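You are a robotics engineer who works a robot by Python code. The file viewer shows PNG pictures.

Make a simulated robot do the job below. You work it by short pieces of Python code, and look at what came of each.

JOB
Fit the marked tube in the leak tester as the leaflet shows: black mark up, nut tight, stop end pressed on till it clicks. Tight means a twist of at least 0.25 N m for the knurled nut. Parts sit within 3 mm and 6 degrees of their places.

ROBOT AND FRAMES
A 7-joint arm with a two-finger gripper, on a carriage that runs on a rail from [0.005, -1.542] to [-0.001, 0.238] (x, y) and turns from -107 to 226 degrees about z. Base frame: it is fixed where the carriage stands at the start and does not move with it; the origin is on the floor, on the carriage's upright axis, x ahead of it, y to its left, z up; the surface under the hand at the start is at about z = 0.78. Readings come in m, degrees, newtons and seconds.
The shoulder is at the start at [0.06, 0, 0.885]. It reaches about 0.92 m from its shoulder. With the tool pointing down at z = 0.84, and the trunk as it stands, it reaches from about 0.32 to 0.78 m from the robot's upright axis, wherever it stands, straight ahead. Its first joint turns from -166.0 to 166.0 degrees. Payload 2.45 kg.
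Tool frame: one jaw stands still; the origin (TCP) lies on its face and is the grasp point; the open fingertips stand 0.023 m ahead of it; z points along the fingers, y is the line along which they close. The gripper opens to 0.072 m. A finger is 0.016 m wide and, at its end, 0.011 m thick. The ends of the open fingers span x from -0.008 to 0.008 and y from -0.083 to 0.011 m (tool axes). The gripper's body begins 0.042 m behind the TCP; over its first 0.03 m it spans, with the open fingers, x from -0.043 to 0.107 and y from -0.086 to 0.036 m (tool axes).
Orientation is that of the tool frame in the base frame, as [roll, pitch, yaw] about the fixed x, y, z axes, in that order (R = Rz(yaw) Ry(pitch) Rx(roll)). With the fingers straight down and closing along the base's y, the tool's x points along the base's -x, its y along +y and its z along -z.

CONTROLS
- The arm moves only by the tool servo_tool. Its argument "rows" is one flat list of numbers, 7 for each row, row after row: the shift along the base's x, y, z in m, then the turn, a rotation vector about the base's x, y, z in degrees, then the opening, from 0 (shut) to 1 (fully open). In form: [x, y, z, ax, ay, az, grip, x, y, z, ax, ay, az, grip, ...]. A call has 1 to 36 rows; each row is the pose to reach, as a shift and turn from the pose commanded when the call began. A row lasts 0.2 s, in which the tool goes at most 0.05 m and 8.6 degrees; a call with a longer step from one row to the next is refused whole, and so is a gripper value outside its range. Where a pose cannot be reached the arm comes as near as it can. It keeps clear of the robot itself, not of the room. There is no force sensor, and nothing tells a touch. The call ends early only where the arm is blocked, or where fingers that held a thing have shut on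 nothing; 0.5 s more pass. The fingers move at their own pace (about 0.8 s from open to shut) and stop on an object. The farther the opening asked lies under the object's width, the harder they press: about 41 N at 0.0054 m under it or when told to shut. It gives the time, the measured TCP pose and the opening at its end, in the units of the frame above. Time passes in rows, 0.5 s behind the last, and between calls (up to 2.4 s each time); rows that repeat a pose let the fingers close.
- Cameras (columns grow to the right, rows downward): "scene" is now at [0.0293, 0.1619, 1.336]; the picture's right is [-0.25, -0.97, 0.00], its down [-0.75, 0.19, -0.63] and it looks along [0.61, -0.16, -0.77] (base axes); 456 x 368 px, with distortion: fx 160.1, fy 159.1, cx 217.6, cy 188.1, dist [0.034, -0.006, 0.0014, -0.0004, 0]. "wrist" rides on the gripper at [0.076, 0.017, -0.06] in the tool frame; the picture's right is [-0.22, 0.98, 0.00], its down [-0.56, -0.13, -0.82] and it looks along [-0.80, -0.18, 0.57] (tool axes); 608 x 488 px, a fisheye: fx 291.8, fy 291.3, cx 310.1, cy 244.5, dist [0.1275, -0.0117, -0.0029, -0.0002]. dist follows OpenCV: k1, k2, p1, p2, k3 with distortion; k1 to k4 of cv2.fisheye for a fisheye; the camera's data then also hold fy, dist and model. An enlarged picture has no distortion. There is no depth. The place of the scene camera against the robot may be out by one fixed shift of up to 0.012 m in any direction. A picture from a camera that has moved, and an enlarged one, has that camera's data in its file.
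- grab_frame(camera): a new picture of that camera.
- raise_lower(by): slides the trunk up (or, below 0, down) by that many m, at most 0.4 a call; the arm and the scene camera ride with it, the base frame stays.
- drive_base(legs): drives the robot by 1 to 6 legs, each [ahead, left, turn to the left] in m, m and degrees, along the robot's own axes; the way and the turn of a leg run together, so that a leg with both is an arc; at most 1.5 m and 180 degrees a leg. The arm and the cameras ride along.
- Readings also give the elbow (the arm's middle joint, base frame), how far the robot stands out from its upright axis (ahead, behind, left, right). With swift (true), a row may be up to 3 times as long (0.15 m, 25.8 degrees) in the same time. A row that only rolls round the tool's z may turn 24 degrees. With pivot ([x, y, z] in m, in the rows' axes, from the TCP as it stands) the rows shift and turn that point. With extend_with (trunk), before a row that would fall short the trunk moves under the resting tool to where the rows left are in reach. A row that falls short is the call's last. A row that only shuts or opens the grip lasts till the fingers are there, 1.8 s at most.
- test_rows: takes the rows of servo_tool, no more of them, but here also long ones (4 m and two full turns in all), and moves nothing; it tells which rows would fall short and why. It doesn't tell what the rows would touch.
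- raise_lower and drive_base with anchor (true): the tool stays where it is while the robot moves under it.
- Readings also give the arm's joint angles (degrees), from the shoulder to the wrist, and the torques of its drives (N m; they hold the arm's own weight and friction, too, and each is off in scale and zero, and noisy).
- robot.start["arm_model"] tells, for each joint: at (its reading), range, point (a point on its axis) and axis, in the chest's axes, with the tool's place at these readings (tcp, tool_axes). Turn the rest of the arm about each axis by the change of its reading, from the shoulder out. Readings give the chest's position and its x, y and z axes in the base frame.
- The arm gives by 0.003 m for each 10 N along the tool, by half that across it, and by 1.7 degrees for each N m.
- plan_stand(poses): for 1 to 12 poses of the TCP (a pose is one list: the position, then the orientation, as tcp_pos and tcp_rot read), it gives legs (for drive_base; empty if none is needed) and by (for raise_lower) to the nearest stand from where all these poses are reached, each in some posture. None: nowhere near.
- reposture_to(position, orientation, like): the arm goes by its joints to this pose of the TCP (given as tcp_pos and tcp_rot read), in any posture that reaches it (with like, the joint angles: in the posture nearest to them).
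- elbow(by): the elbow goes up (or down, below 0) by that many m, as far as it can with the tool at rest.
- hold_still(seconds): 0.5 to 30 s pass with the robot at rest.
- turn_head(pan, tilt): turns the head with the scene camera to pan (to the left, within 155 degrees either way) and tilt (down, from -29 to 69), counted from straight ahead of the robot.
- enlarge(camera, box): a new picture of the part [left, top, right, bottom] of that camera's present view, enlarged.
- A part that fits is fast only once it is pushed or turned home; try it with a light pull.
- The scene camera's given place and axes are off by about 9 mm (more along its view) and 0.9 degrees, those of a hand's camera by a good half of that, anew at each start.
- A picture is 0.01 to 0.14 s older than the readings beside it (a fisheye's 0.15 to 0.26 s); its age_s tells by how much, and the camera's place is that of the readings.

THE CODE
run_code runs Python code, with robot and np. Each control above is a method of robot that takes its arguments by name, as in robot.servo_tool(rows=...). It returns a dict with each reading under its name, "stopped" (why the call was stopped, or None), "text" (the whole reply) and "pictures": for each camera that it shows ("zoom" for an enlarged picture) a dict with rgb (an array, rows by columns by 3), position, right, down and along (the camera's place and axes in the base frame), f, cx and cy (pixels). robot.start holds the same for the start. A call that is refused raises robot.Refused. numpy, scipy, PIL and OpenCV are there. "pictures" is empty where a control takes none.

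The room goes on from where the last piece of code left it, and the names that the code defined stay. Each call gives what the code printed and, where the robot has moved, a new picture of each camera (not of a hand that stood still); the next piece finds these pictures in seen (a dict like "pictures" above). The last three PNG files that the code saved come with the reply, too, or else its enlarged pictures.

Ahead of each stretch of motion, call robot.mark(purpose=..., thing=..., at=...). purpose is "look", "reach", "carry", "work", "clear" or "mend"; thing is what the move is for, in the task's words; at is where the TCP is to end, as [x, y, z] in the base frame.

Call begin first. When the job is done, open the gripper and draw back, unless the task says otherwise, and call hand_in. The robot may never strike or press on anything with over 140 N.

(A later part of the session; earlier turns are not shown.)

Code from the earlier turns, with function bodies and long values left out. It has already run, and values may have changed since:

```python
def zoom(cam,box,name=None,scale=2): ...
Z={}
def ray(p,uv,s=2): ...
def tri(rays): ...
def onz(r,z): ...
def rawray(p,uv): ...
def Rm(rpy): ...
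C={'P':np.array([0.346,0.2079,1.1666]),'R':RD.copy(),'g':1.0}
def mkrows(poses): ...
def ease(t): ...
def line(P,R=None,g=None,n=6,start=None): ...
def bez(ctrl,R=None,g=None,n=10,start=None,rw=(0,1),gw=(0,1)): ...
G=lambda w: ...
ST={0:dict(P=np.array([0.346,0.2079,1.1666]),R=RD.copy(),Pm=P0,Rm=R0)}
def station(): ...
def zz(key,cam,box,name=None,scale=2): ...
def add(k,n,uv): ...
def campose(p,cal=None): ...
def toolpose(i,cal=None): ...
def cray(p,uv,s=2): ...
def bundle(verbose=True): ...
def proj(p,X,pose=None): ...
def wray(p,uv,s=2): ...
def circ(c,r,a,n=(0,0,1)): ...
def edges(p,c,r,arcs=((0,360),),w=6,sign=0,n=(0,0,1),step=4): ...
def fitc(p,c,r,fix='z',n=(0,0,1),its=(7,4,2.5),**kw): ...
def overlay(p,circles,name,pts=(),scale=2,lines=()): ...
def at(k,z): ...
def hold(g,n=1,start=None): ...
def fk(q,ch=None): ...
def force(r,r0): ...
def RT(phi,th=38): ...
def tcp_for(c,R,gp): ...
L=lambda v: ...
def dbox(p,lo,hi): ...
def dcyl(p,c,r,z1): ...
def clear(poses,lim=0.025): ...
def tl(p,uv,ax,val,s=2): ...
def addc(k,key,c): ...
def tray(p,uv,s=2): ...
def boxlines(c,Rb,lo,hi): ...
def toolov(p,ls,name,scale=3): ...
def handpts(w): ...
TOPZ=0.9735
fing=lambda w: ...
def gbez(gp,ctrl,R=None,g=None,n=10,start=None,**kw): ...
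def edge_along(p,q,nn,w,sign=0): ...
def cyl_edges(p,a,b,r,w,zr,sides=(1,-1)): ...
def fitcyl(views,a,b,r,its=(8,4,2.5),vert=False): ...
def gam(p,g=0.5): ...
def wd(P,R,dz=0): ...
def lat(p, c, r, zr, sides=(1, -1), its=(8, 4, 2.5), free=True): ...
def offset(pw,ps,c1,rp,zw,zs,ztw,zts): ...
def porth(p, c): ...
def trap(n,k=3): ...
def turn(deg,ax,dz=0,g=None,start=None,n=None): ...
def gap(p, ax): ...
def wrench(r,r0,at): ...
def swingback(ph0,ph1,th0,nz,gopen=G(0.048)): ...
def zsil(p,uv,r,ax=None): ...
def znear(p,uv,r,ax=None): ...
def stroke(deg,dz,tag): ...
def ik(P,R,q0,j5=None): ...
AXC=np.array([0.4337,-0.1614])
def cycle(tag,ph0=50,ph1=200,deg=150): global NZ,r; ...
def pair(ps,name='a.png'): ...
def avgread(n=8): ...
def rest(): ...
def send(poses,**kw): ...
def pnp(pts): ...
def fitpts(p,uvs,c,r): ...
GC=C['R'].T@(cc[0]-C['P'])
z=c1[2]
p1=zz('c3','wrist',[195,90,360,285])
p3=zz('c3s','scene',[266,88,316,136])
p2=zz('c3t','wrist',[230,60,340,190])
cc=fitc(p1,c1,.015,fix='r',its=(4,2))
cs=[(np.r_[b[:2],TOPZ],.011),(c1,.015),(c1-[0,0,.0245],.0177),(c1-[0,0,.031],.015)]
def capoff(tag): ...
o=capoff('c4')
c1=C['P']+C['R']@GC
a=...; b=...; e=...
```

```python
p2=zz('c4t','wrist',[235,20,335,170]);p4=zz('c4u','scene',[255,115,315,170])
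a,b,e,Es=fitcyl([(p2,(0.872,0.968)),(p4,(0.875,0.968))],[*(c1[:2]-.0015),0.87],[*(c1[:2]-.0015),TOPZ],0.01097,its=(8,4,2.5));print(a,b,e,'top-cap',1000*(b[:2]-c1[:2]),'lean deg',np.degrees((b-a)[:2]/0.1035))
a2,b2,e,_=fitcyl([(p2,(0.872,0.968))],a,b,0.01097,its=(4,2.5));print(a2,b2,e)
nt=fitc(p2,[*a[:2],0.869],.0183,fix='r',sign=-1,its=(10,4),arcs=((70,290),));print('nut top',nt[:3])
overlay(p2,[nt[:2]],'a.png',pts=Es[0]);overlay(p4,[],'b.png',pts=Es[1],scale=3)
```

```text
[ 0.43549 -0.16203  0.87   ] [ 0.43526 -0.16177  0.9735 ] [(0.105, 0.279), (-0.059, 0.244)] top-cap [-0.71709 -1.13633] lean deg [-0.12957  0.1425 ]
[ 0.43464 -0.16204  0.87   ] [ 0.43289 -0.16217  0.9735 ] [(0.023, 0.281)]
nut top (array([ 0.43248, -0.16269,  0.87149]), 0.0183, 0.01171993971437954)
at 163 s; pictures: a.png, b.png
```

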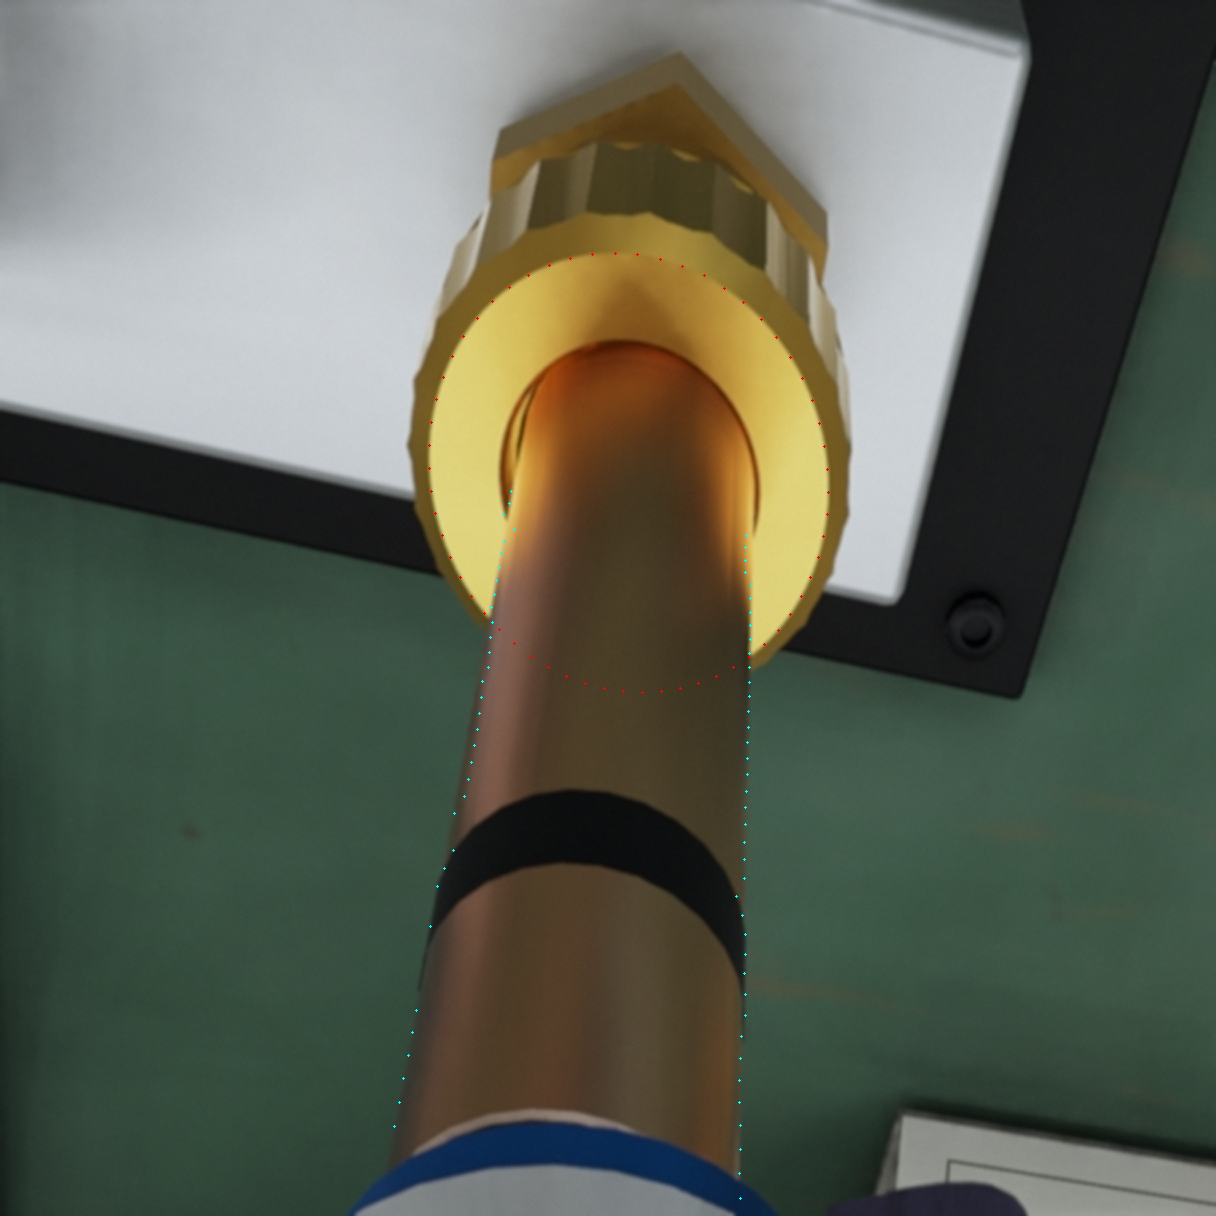

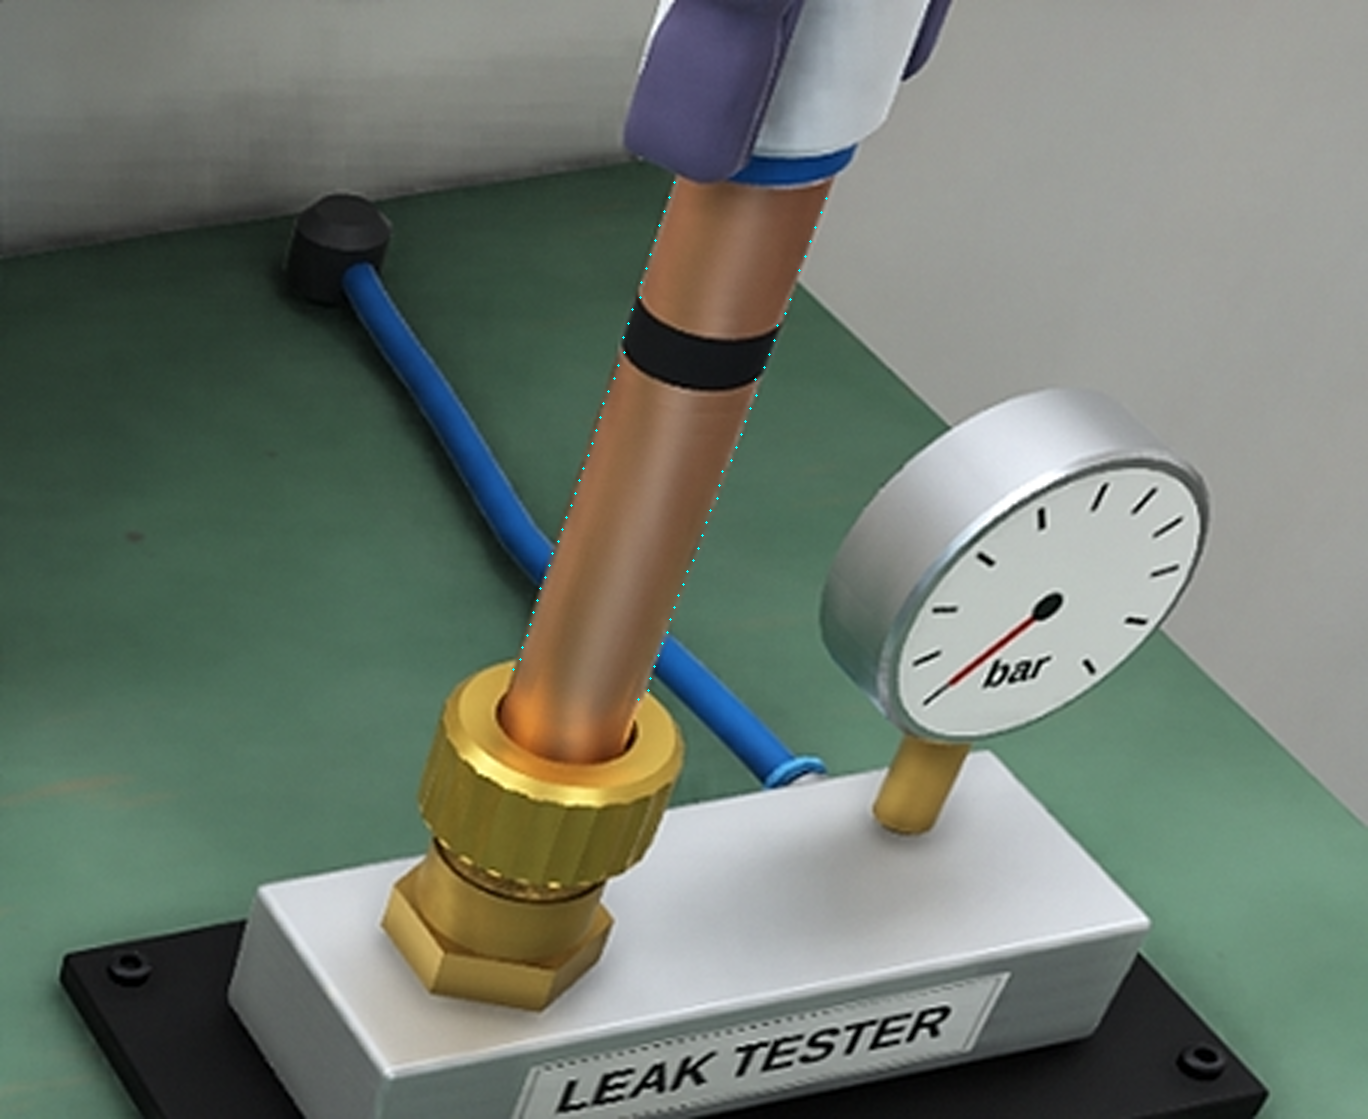

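```python
def capoff(tag):
    c1=C['P']+C['R']@GC;z=c1[2]
    p1=zz(tag,'wrist',[195,90,360,285]);p3=zz(tag+'s','scene',[270,96,312,136]);p2=zz(tag+'t','wrist',[235,20,335,170])
    cc=fitc(p1,c1,.015,fix='r',its=(4,2))[0]
    bd=fitc(p2,[*(c1[:2]-.0005),0.9487],.0111,fix='zr',sign=-1,its=(14,5,3),arcs=((120,250),))
    nt=fitc(p2,[*c1[:2],0.870],.0183,fix='r',sign=-1,its=(14,6,3),arcs=((70,290),))
    v=c1[:2]-campose(p2)[1][:2];v/=np.linalg.norm(v);t=np.array([-v[1],v[0]])
    b=lat(p3,c1,.011,(0.95,0.966));d=lat(p3,c1,.0175,(z-.022,z-.010))
    o=np.linalg.solve([t,b[0]],[t@(bd[0]-cc)[:2],b[1]-b[0]@np.linalg.solve([t,d[0]],[t@cc[:2],d[1]])])
    print('move mm',1000*o,'band',1000*(bd[0]-cc)[:2],bd[2],'nut',1000*(nt[0]-cc),'in hand',C['R'].T@(cc-C['P']))
    overlay(p1,[],'a.png');overlay(p3,[],'b.png',scale=3)
    return o
o=capoff('c4')
tgt=C['P']+[-0.0016,-0.0013,-0.0005]
robot.mark(purpose='carry',thing='stop end',at=L(tgt))
r=send(line(tgt,n=2));station();r0=r
o=capoff('c5')
```

```text
move mm [-1.59854 -1.73606] band [-2.21378 -1.76781] 0.027022817459372572 nut [  -3.37985   -2.26963 -136.59041] in hand [-0.00273 -0.01754 -0.00217]
t 163.7 stopped None cmd [ 0.42435 -0.14698  1.00539] err mm [ 0.5  1.1 -0.5] rot err [-0.08  0.18 -0.2 ] grip 0.0341
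  q [58.3, 5.2, 40.2, 92.9, -34.3, 100.1, -73.5] tau [1.26, -6.65, 0.63, -7.68, -0.03, -0.33, -0.1] chest [0.0001, 0.0002, 0.786]
move mm [-0.48056 -0.33246] band [-1.49505 -0.38481] 0.028762673974119454 nut [  -2.92025   -0.93388 -135.79907] in hand [-0.00272 -0.01754 -0.00216]
at 164 s; pictures: scene, wrist, a.png, b.png
```

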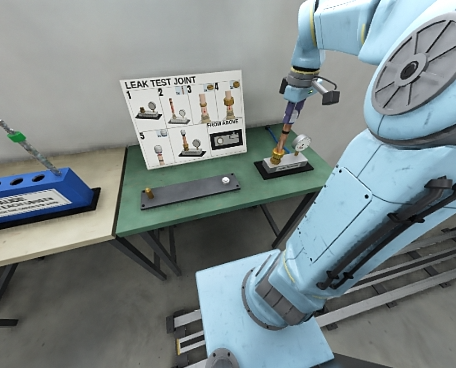

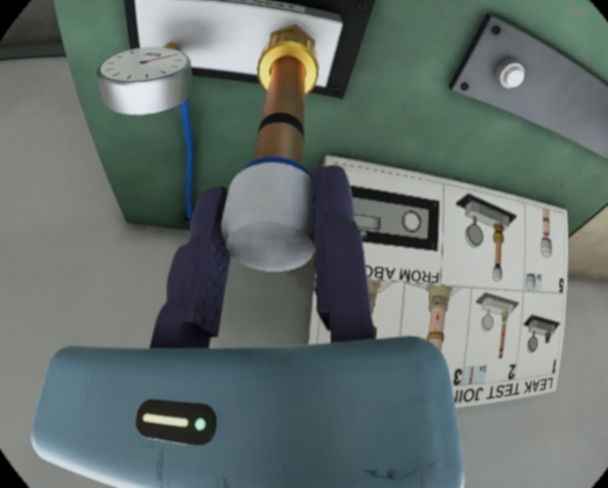

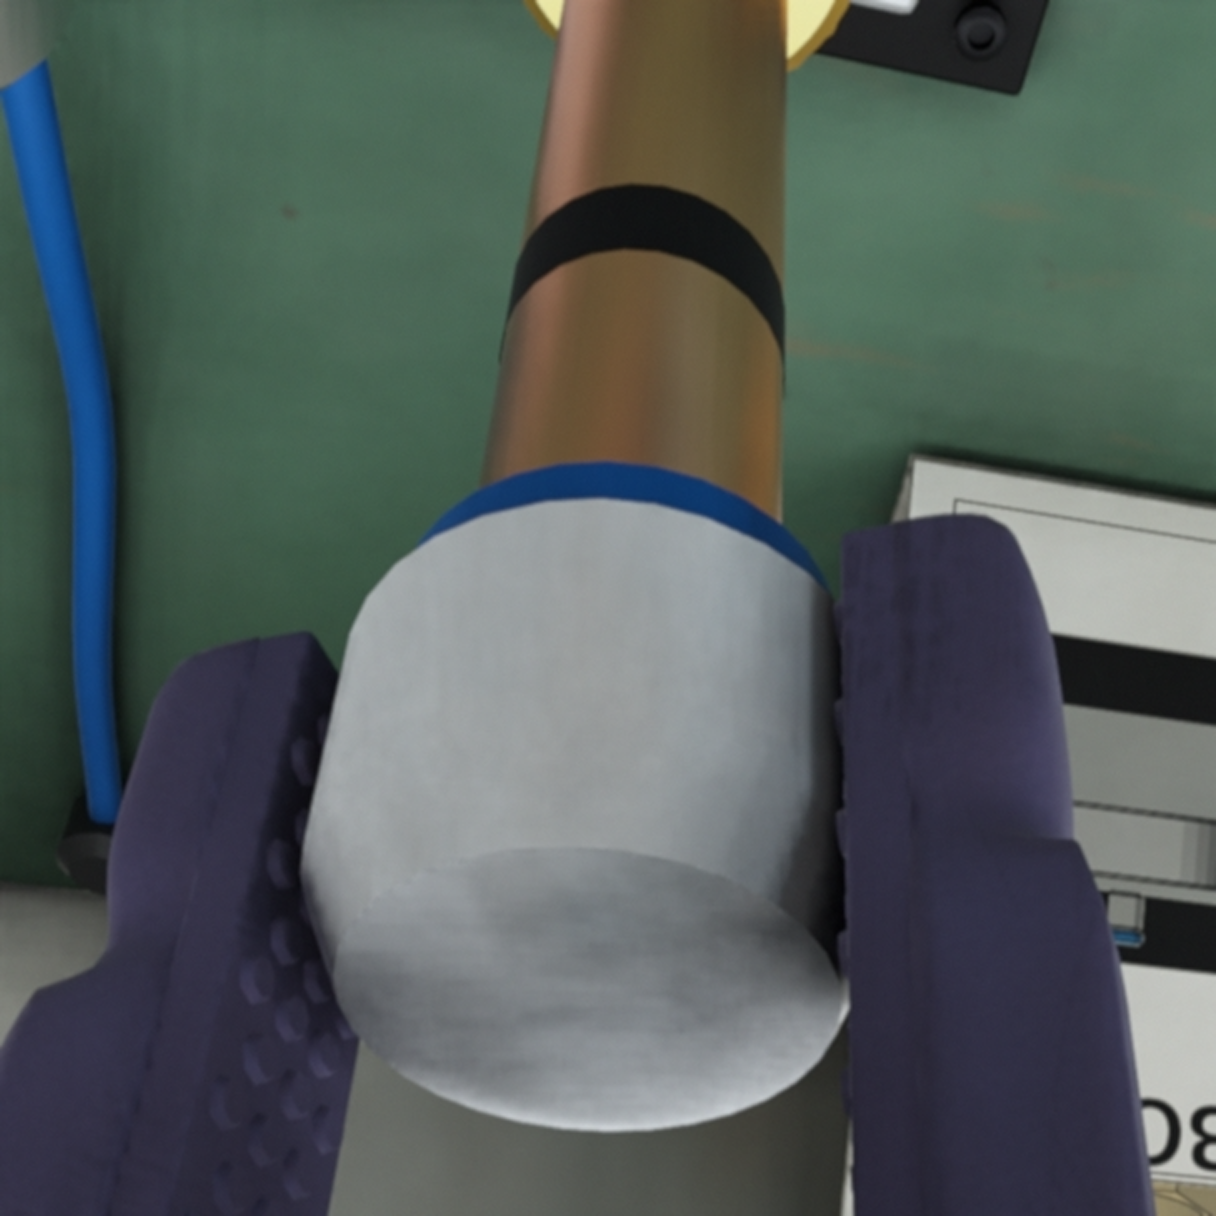

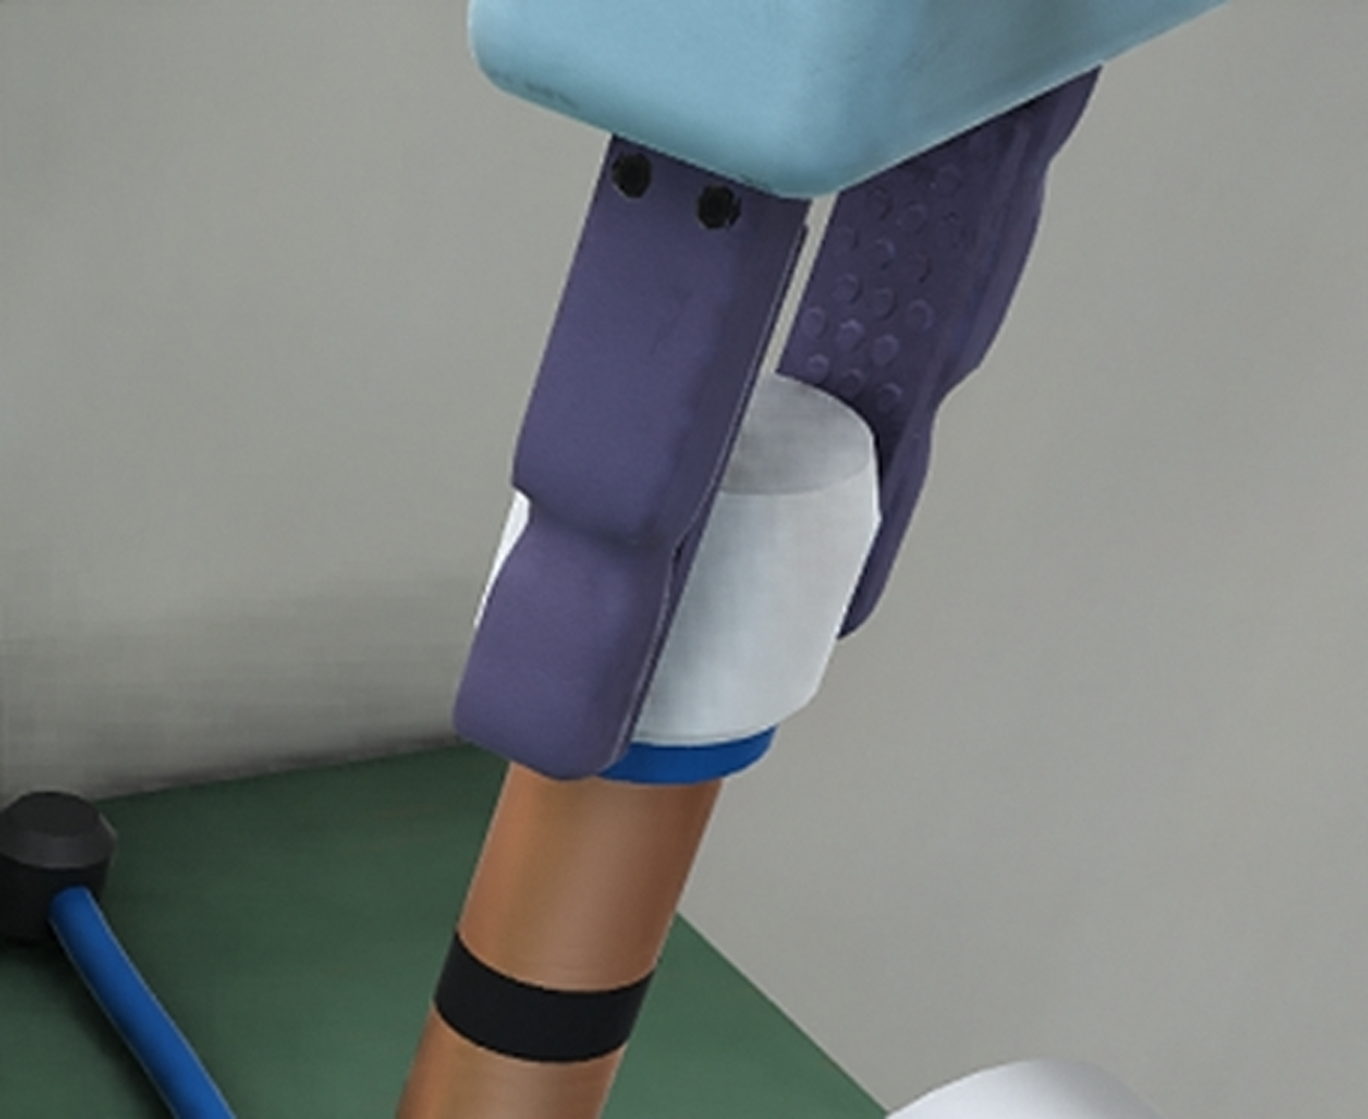

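```python
Pa=C['P']+[-0.0006,-0.0003,0]
robot.mark(purpose='work',thing='stop end',at=L(Pa-[0,0,0.028]))
r=send([(Pa-[0,0,0.0005],C['R'],0),(Pa-[0,0,0.003],C['R'],0),(Pa-[0,0,0.006],C['R'],0)]);F=force(r,r0);print(F)
if F[2]>-4:
    r=send(line(Pa-[0,0,0.027],n=7));print(force(r,r0))
station()
def capstate(tag):
    p1=zz(tag,'wrist',[195,90,360,285],'a.png');p3=zz(tag+'s','scene',[268,102,310,142],'b.png',3);p2=zz(tag+'t','wrist',[225,30,335,170])
    c1=C['P']+C['R']@GC
    cc=fitc(p1,c1,.015,fix='r',its=(7,4,2))
    nt=fitc(p2,[*(c1[:2]-[0.002,0.0005]),0.871-(C['last']['tcp_pos'][2]-C['P'][2])],.0183,fix='r',sign=-1,its=(14,6,3),arcs=((90,280),))
    print('in hand',C['R'].T@(cc[0]-C['P']),cc[2],'cap top over nut top mm',1000*(cc[0]-nt[0]),nt[2])
capstate('c6')
```

```text
t 164.7 stopped None cmd [ 0.42375 -0.14728  0.99939] err mm [ 1.   2.6 -0.4] rot err [-0.08  0.18 -0.2 ] grip 0.0341
  q [58.4, 5.0, 40.0, 94.1, -33.5, 98.7, -73.1] tau [0.68, -6.08, 0.62, -7.6, -0.08, -0.33, -0.02] chest [0.0002, 0.0002, 0.786]
[ 0.1 -0.1 -0.7]
t 166.6 stopped None cmd [ 0.42375 -0.14728  0.97839] err mm [0.3 1.8 2.7] rot err [-0.63 -0.3   0.1 ] grip 0.0341
  q [58.2, 4.9, 39.7, 97.3, -31.9, 94.0, -71.2] tau [0.79, -5.5, 0.63, -6.92, -0.14, -0.31, -0.1] chest [-0.0, 0.0003, 0.7861]
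[-0.2 -0.3 -2.6]
in hand [-0.00273 -0.01753 -0.00217] 0.031829457811582626 cap top over nut top mm [  1.41366  -0.1747  113.82674] 0.014173356028171491
at 167 s; pictures: scene, wrist, a.png, b.png
```

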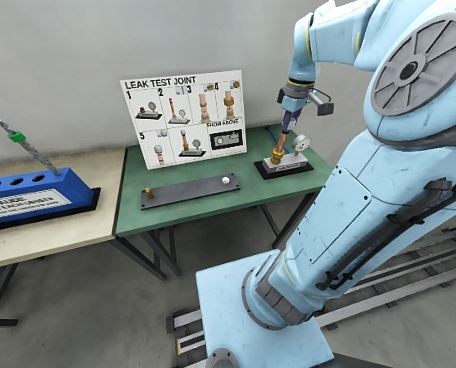

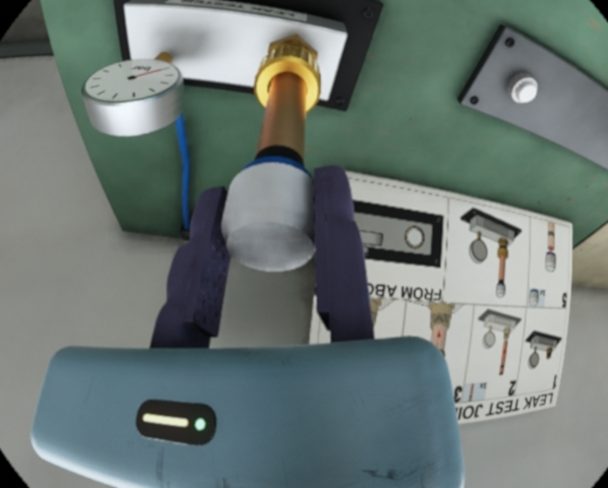

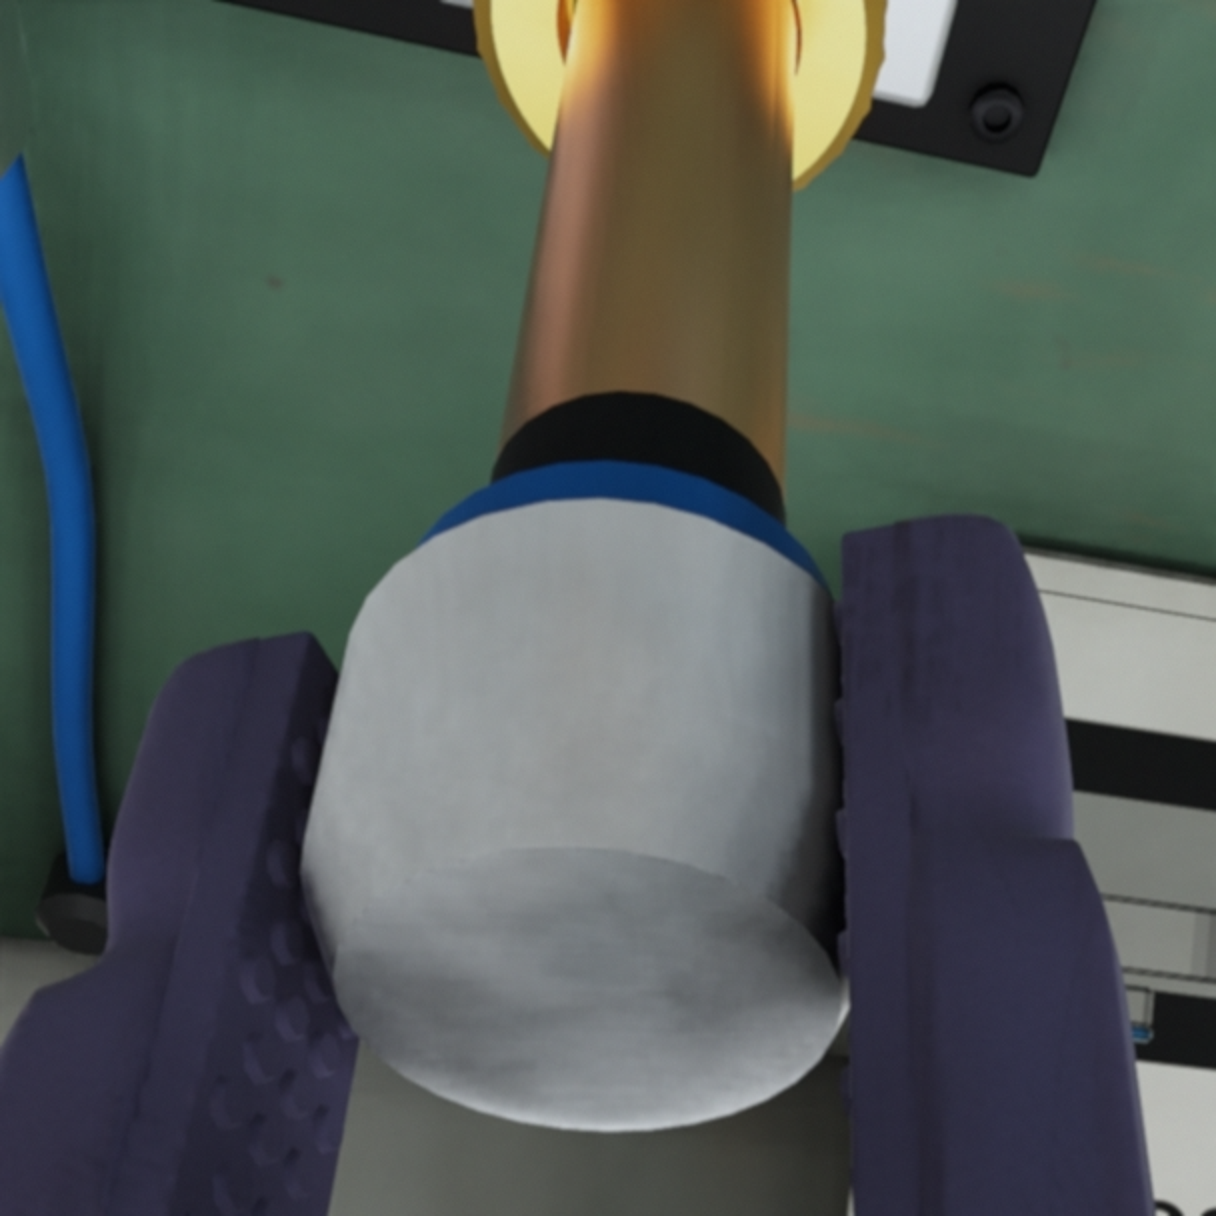

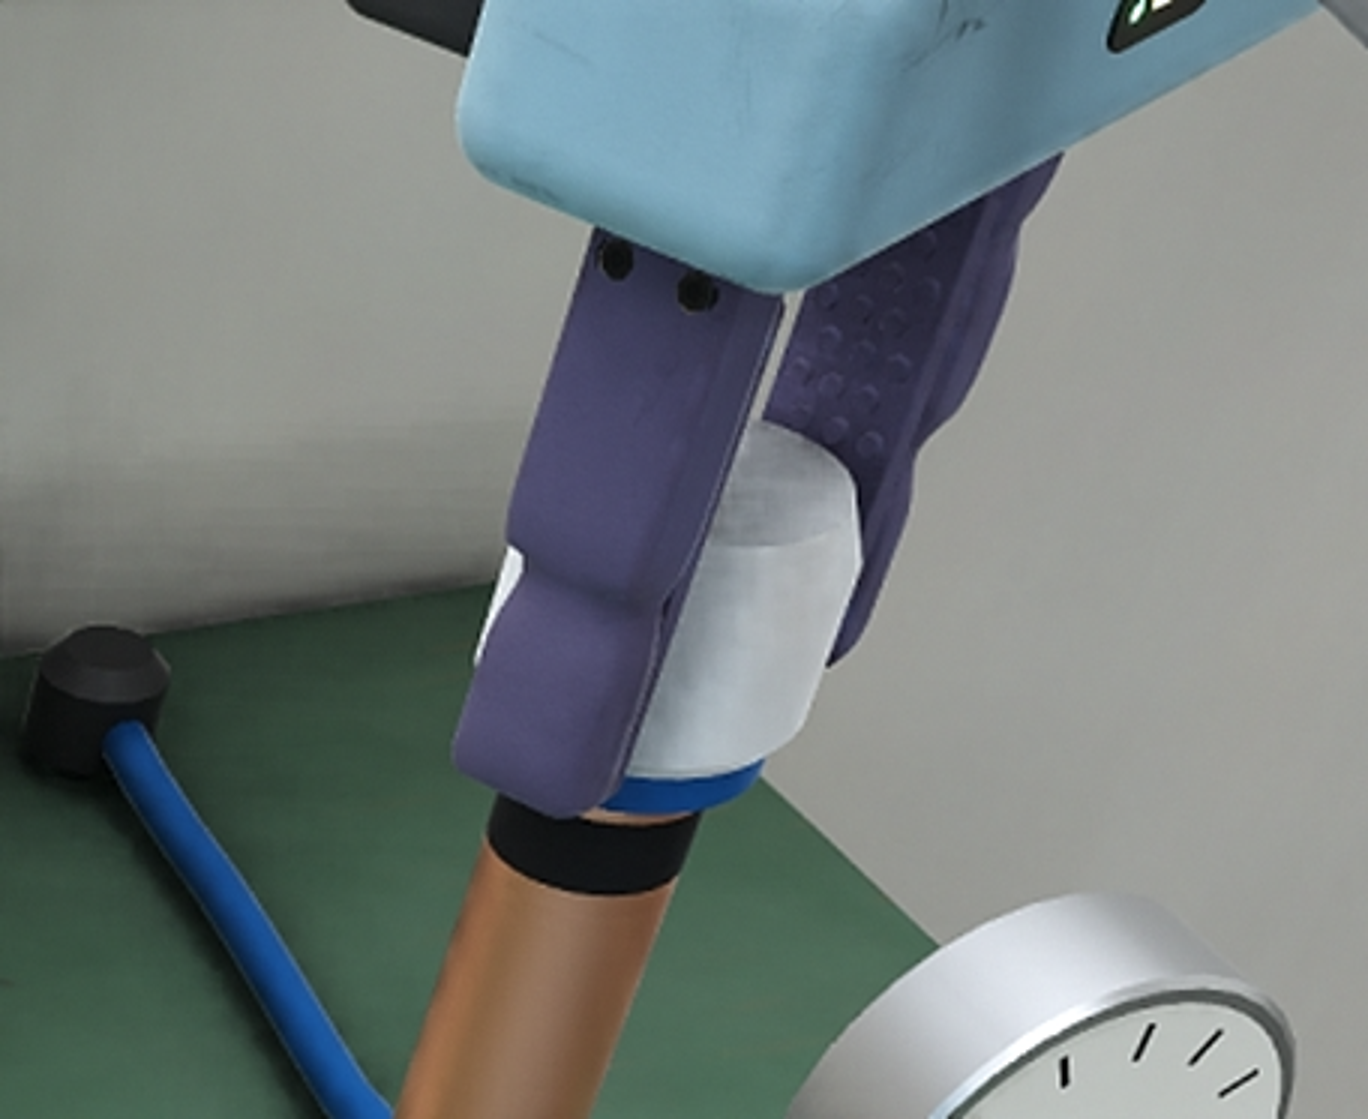

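```python
robot.mark(purpose='work',thing='stop end',at=L(Pa-[0,0,0.028]))
r=send(line(Pa-[0,0,0.034],n=4));print(force(r,r0));station();capstate('c7')
```

```text
t 167.4 stopped None cmd [ 0.42375 -0.14728  0.97139] err mm [-1.7  2.5 11.5] rot err [-0.55 -0.48  0.1 ] grip 0.0341
  q [58.2, 4.8, 39.6, 97.5, -31.5, 93.6, -71.1] tau [0.99, -0.74, -0.76, 0.89, -0.13, -0.5, -0.06] chest [-0.0005, 0.0005, 0.7863]
[ -0.1  -1.  -24.3]
in hand [-0.00272 -0.01758 -0.0022 ] 0.029608069427748684 cap top over nut top mm [  0.84037   0.08582 113.00118] 0.013552661572369812
at 167 s; pictures: scene, wrist, a.png, b.png
```

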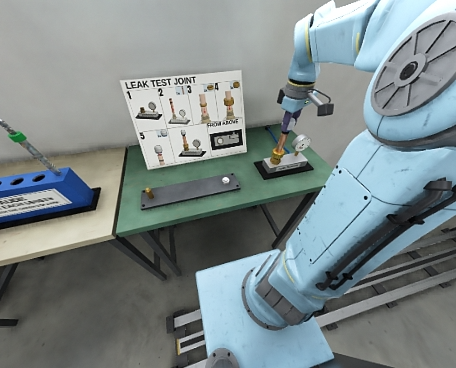

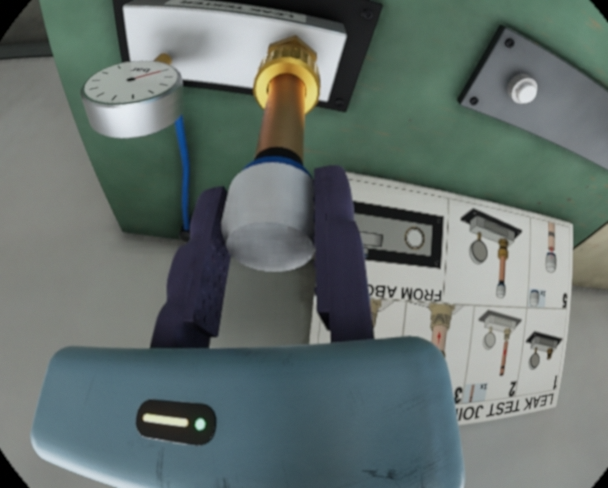

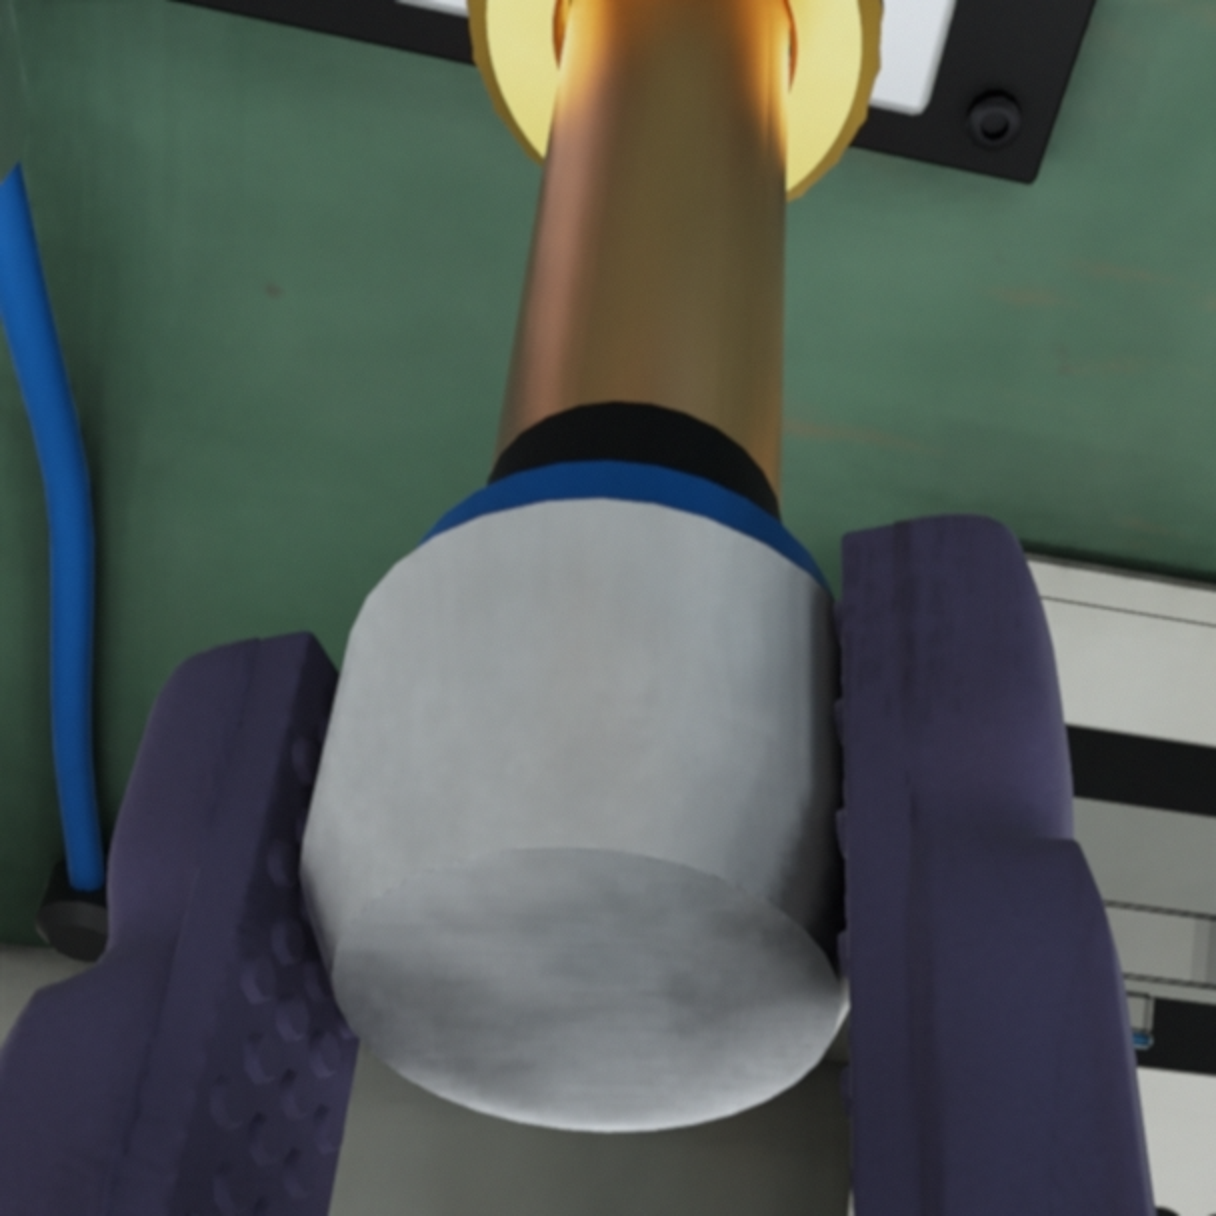

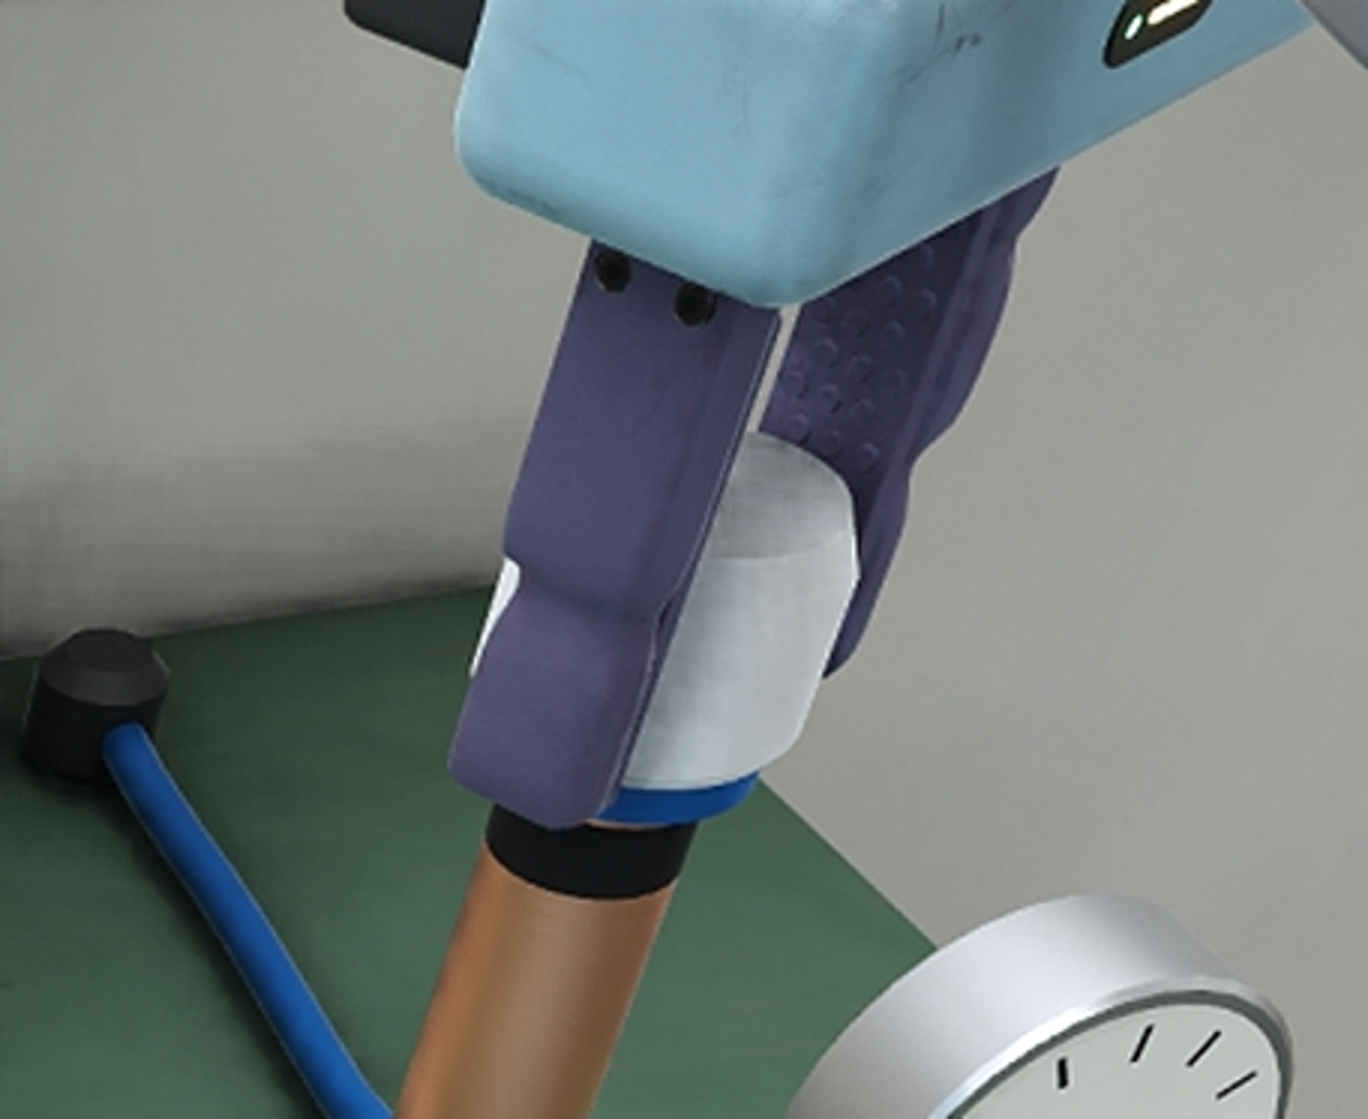

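```python
robot.mark(purpose='work',thing='stop end',at=L(Pa-[0,0,0.028]))
r=send(line(Pa-[0,0,0.040],n=4));print(force(r,r0));station();capstate('c8')
```

```text
t 168.3 stopped None cmd [ 0.42375 -0.14728  0.96539] err mm [-0.1  2.3 15. ] rot err [-1.   -0.69 -0.  ] grip 0.0341
  q [57.9, 4.8, 39.6, 97.6, -31.8, 93.1, -70.4] tau [0.52, 2.49, -0.38, 5.51, 0.2, -0.42, -0.11] chest [-0.001, -0.0002, 0.7845]
[  0.7   0.3 -37.5]
in hand [-0.00284 -0.01771 -0.00221] 0.07374312342117717 cap top over nut top mm [  1.37369  -0.33628 112.93331] 0.027099637073528526
at 168 s; pictures: scene, wrist, a.png, b.png
```

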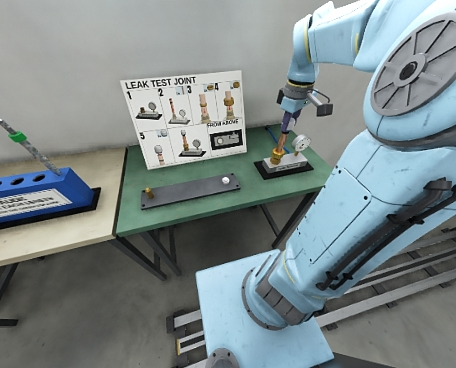

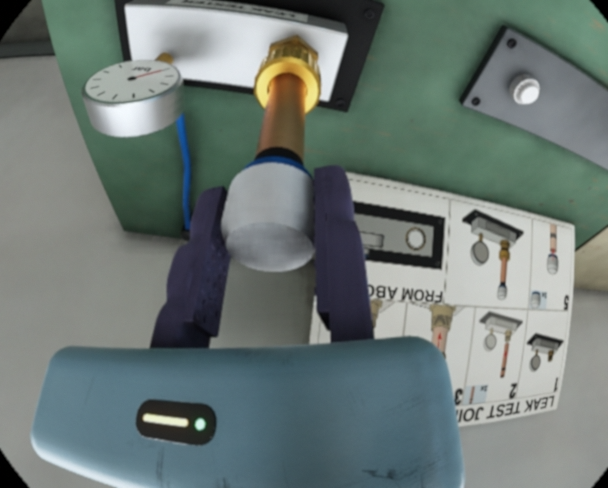

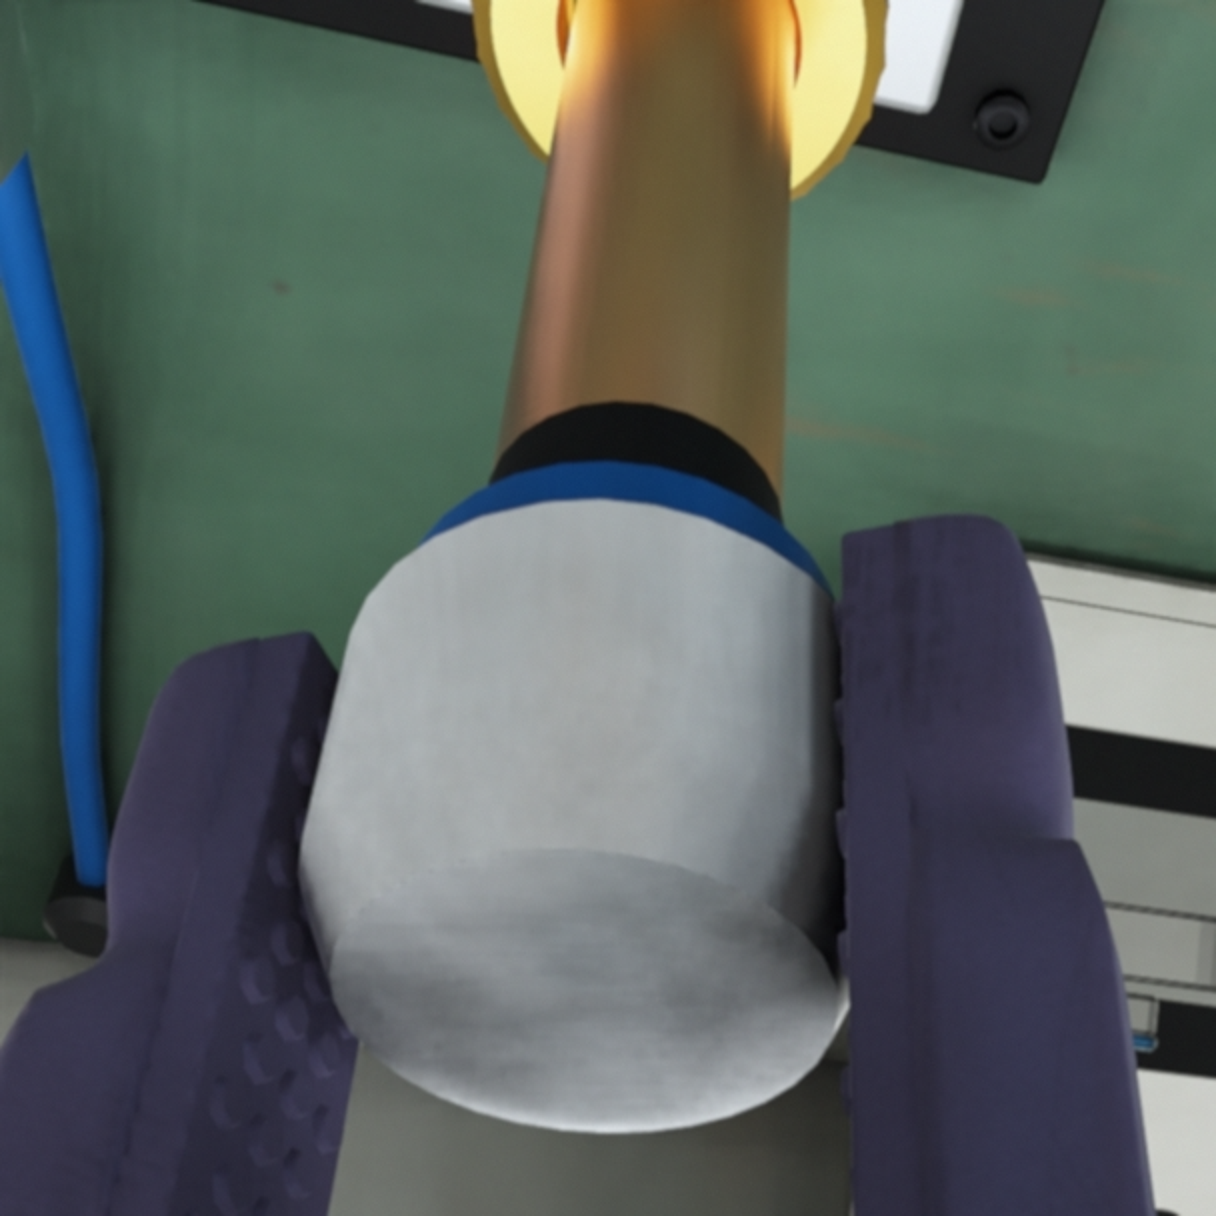

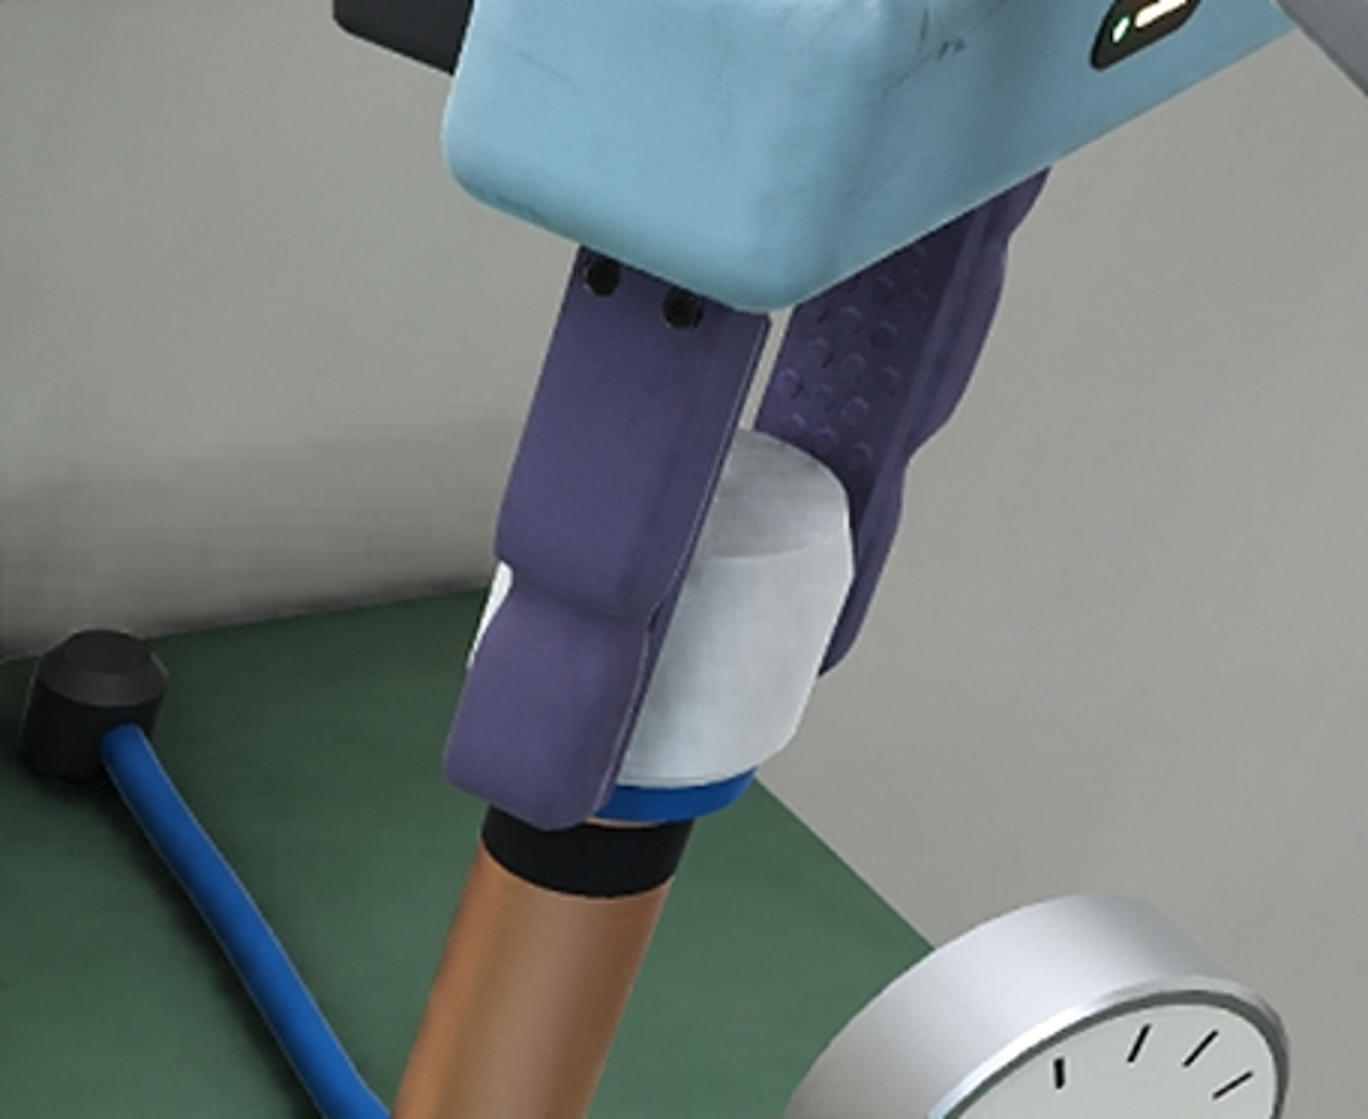

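```python
robot.mark(purpose='work',thing='stop end',at=L(Pa-[0,0,0.026]))
r=send(line(Pa-[0,0,0.0235],n=5));print(force(r,r0));station();capstate('c9')
pl=zz('c9l','scene',[168,125,212,162],'c.png',3)
```

```text
t 169.5 stopped None cmd [ 0.42375 -0.14728  0.98189] err mm [ 1.   1.1 -0.9] rot err [-0.45 -0.21  0.1 ] grip 0.0341
  q [57.9, 4.9, 39.3, 97.2, -31.8, 94.1, -71.4] tau [1.17, -7.05, 0.62, -7.46, 0.01, 0.18, -0.09] chest [-0.0007, 0.0008, 0.7848]
[-3.1  1.3  0.9]
in hand [-0.00312 -0.01789 -0.00212] 0.10273220940273334 cap top over nut top mm [  2.06341  -1.04933 112.66695] 0.02670856132053895
at 170 s; pictures: scene, wrist, a.png, b.png, c.png
```

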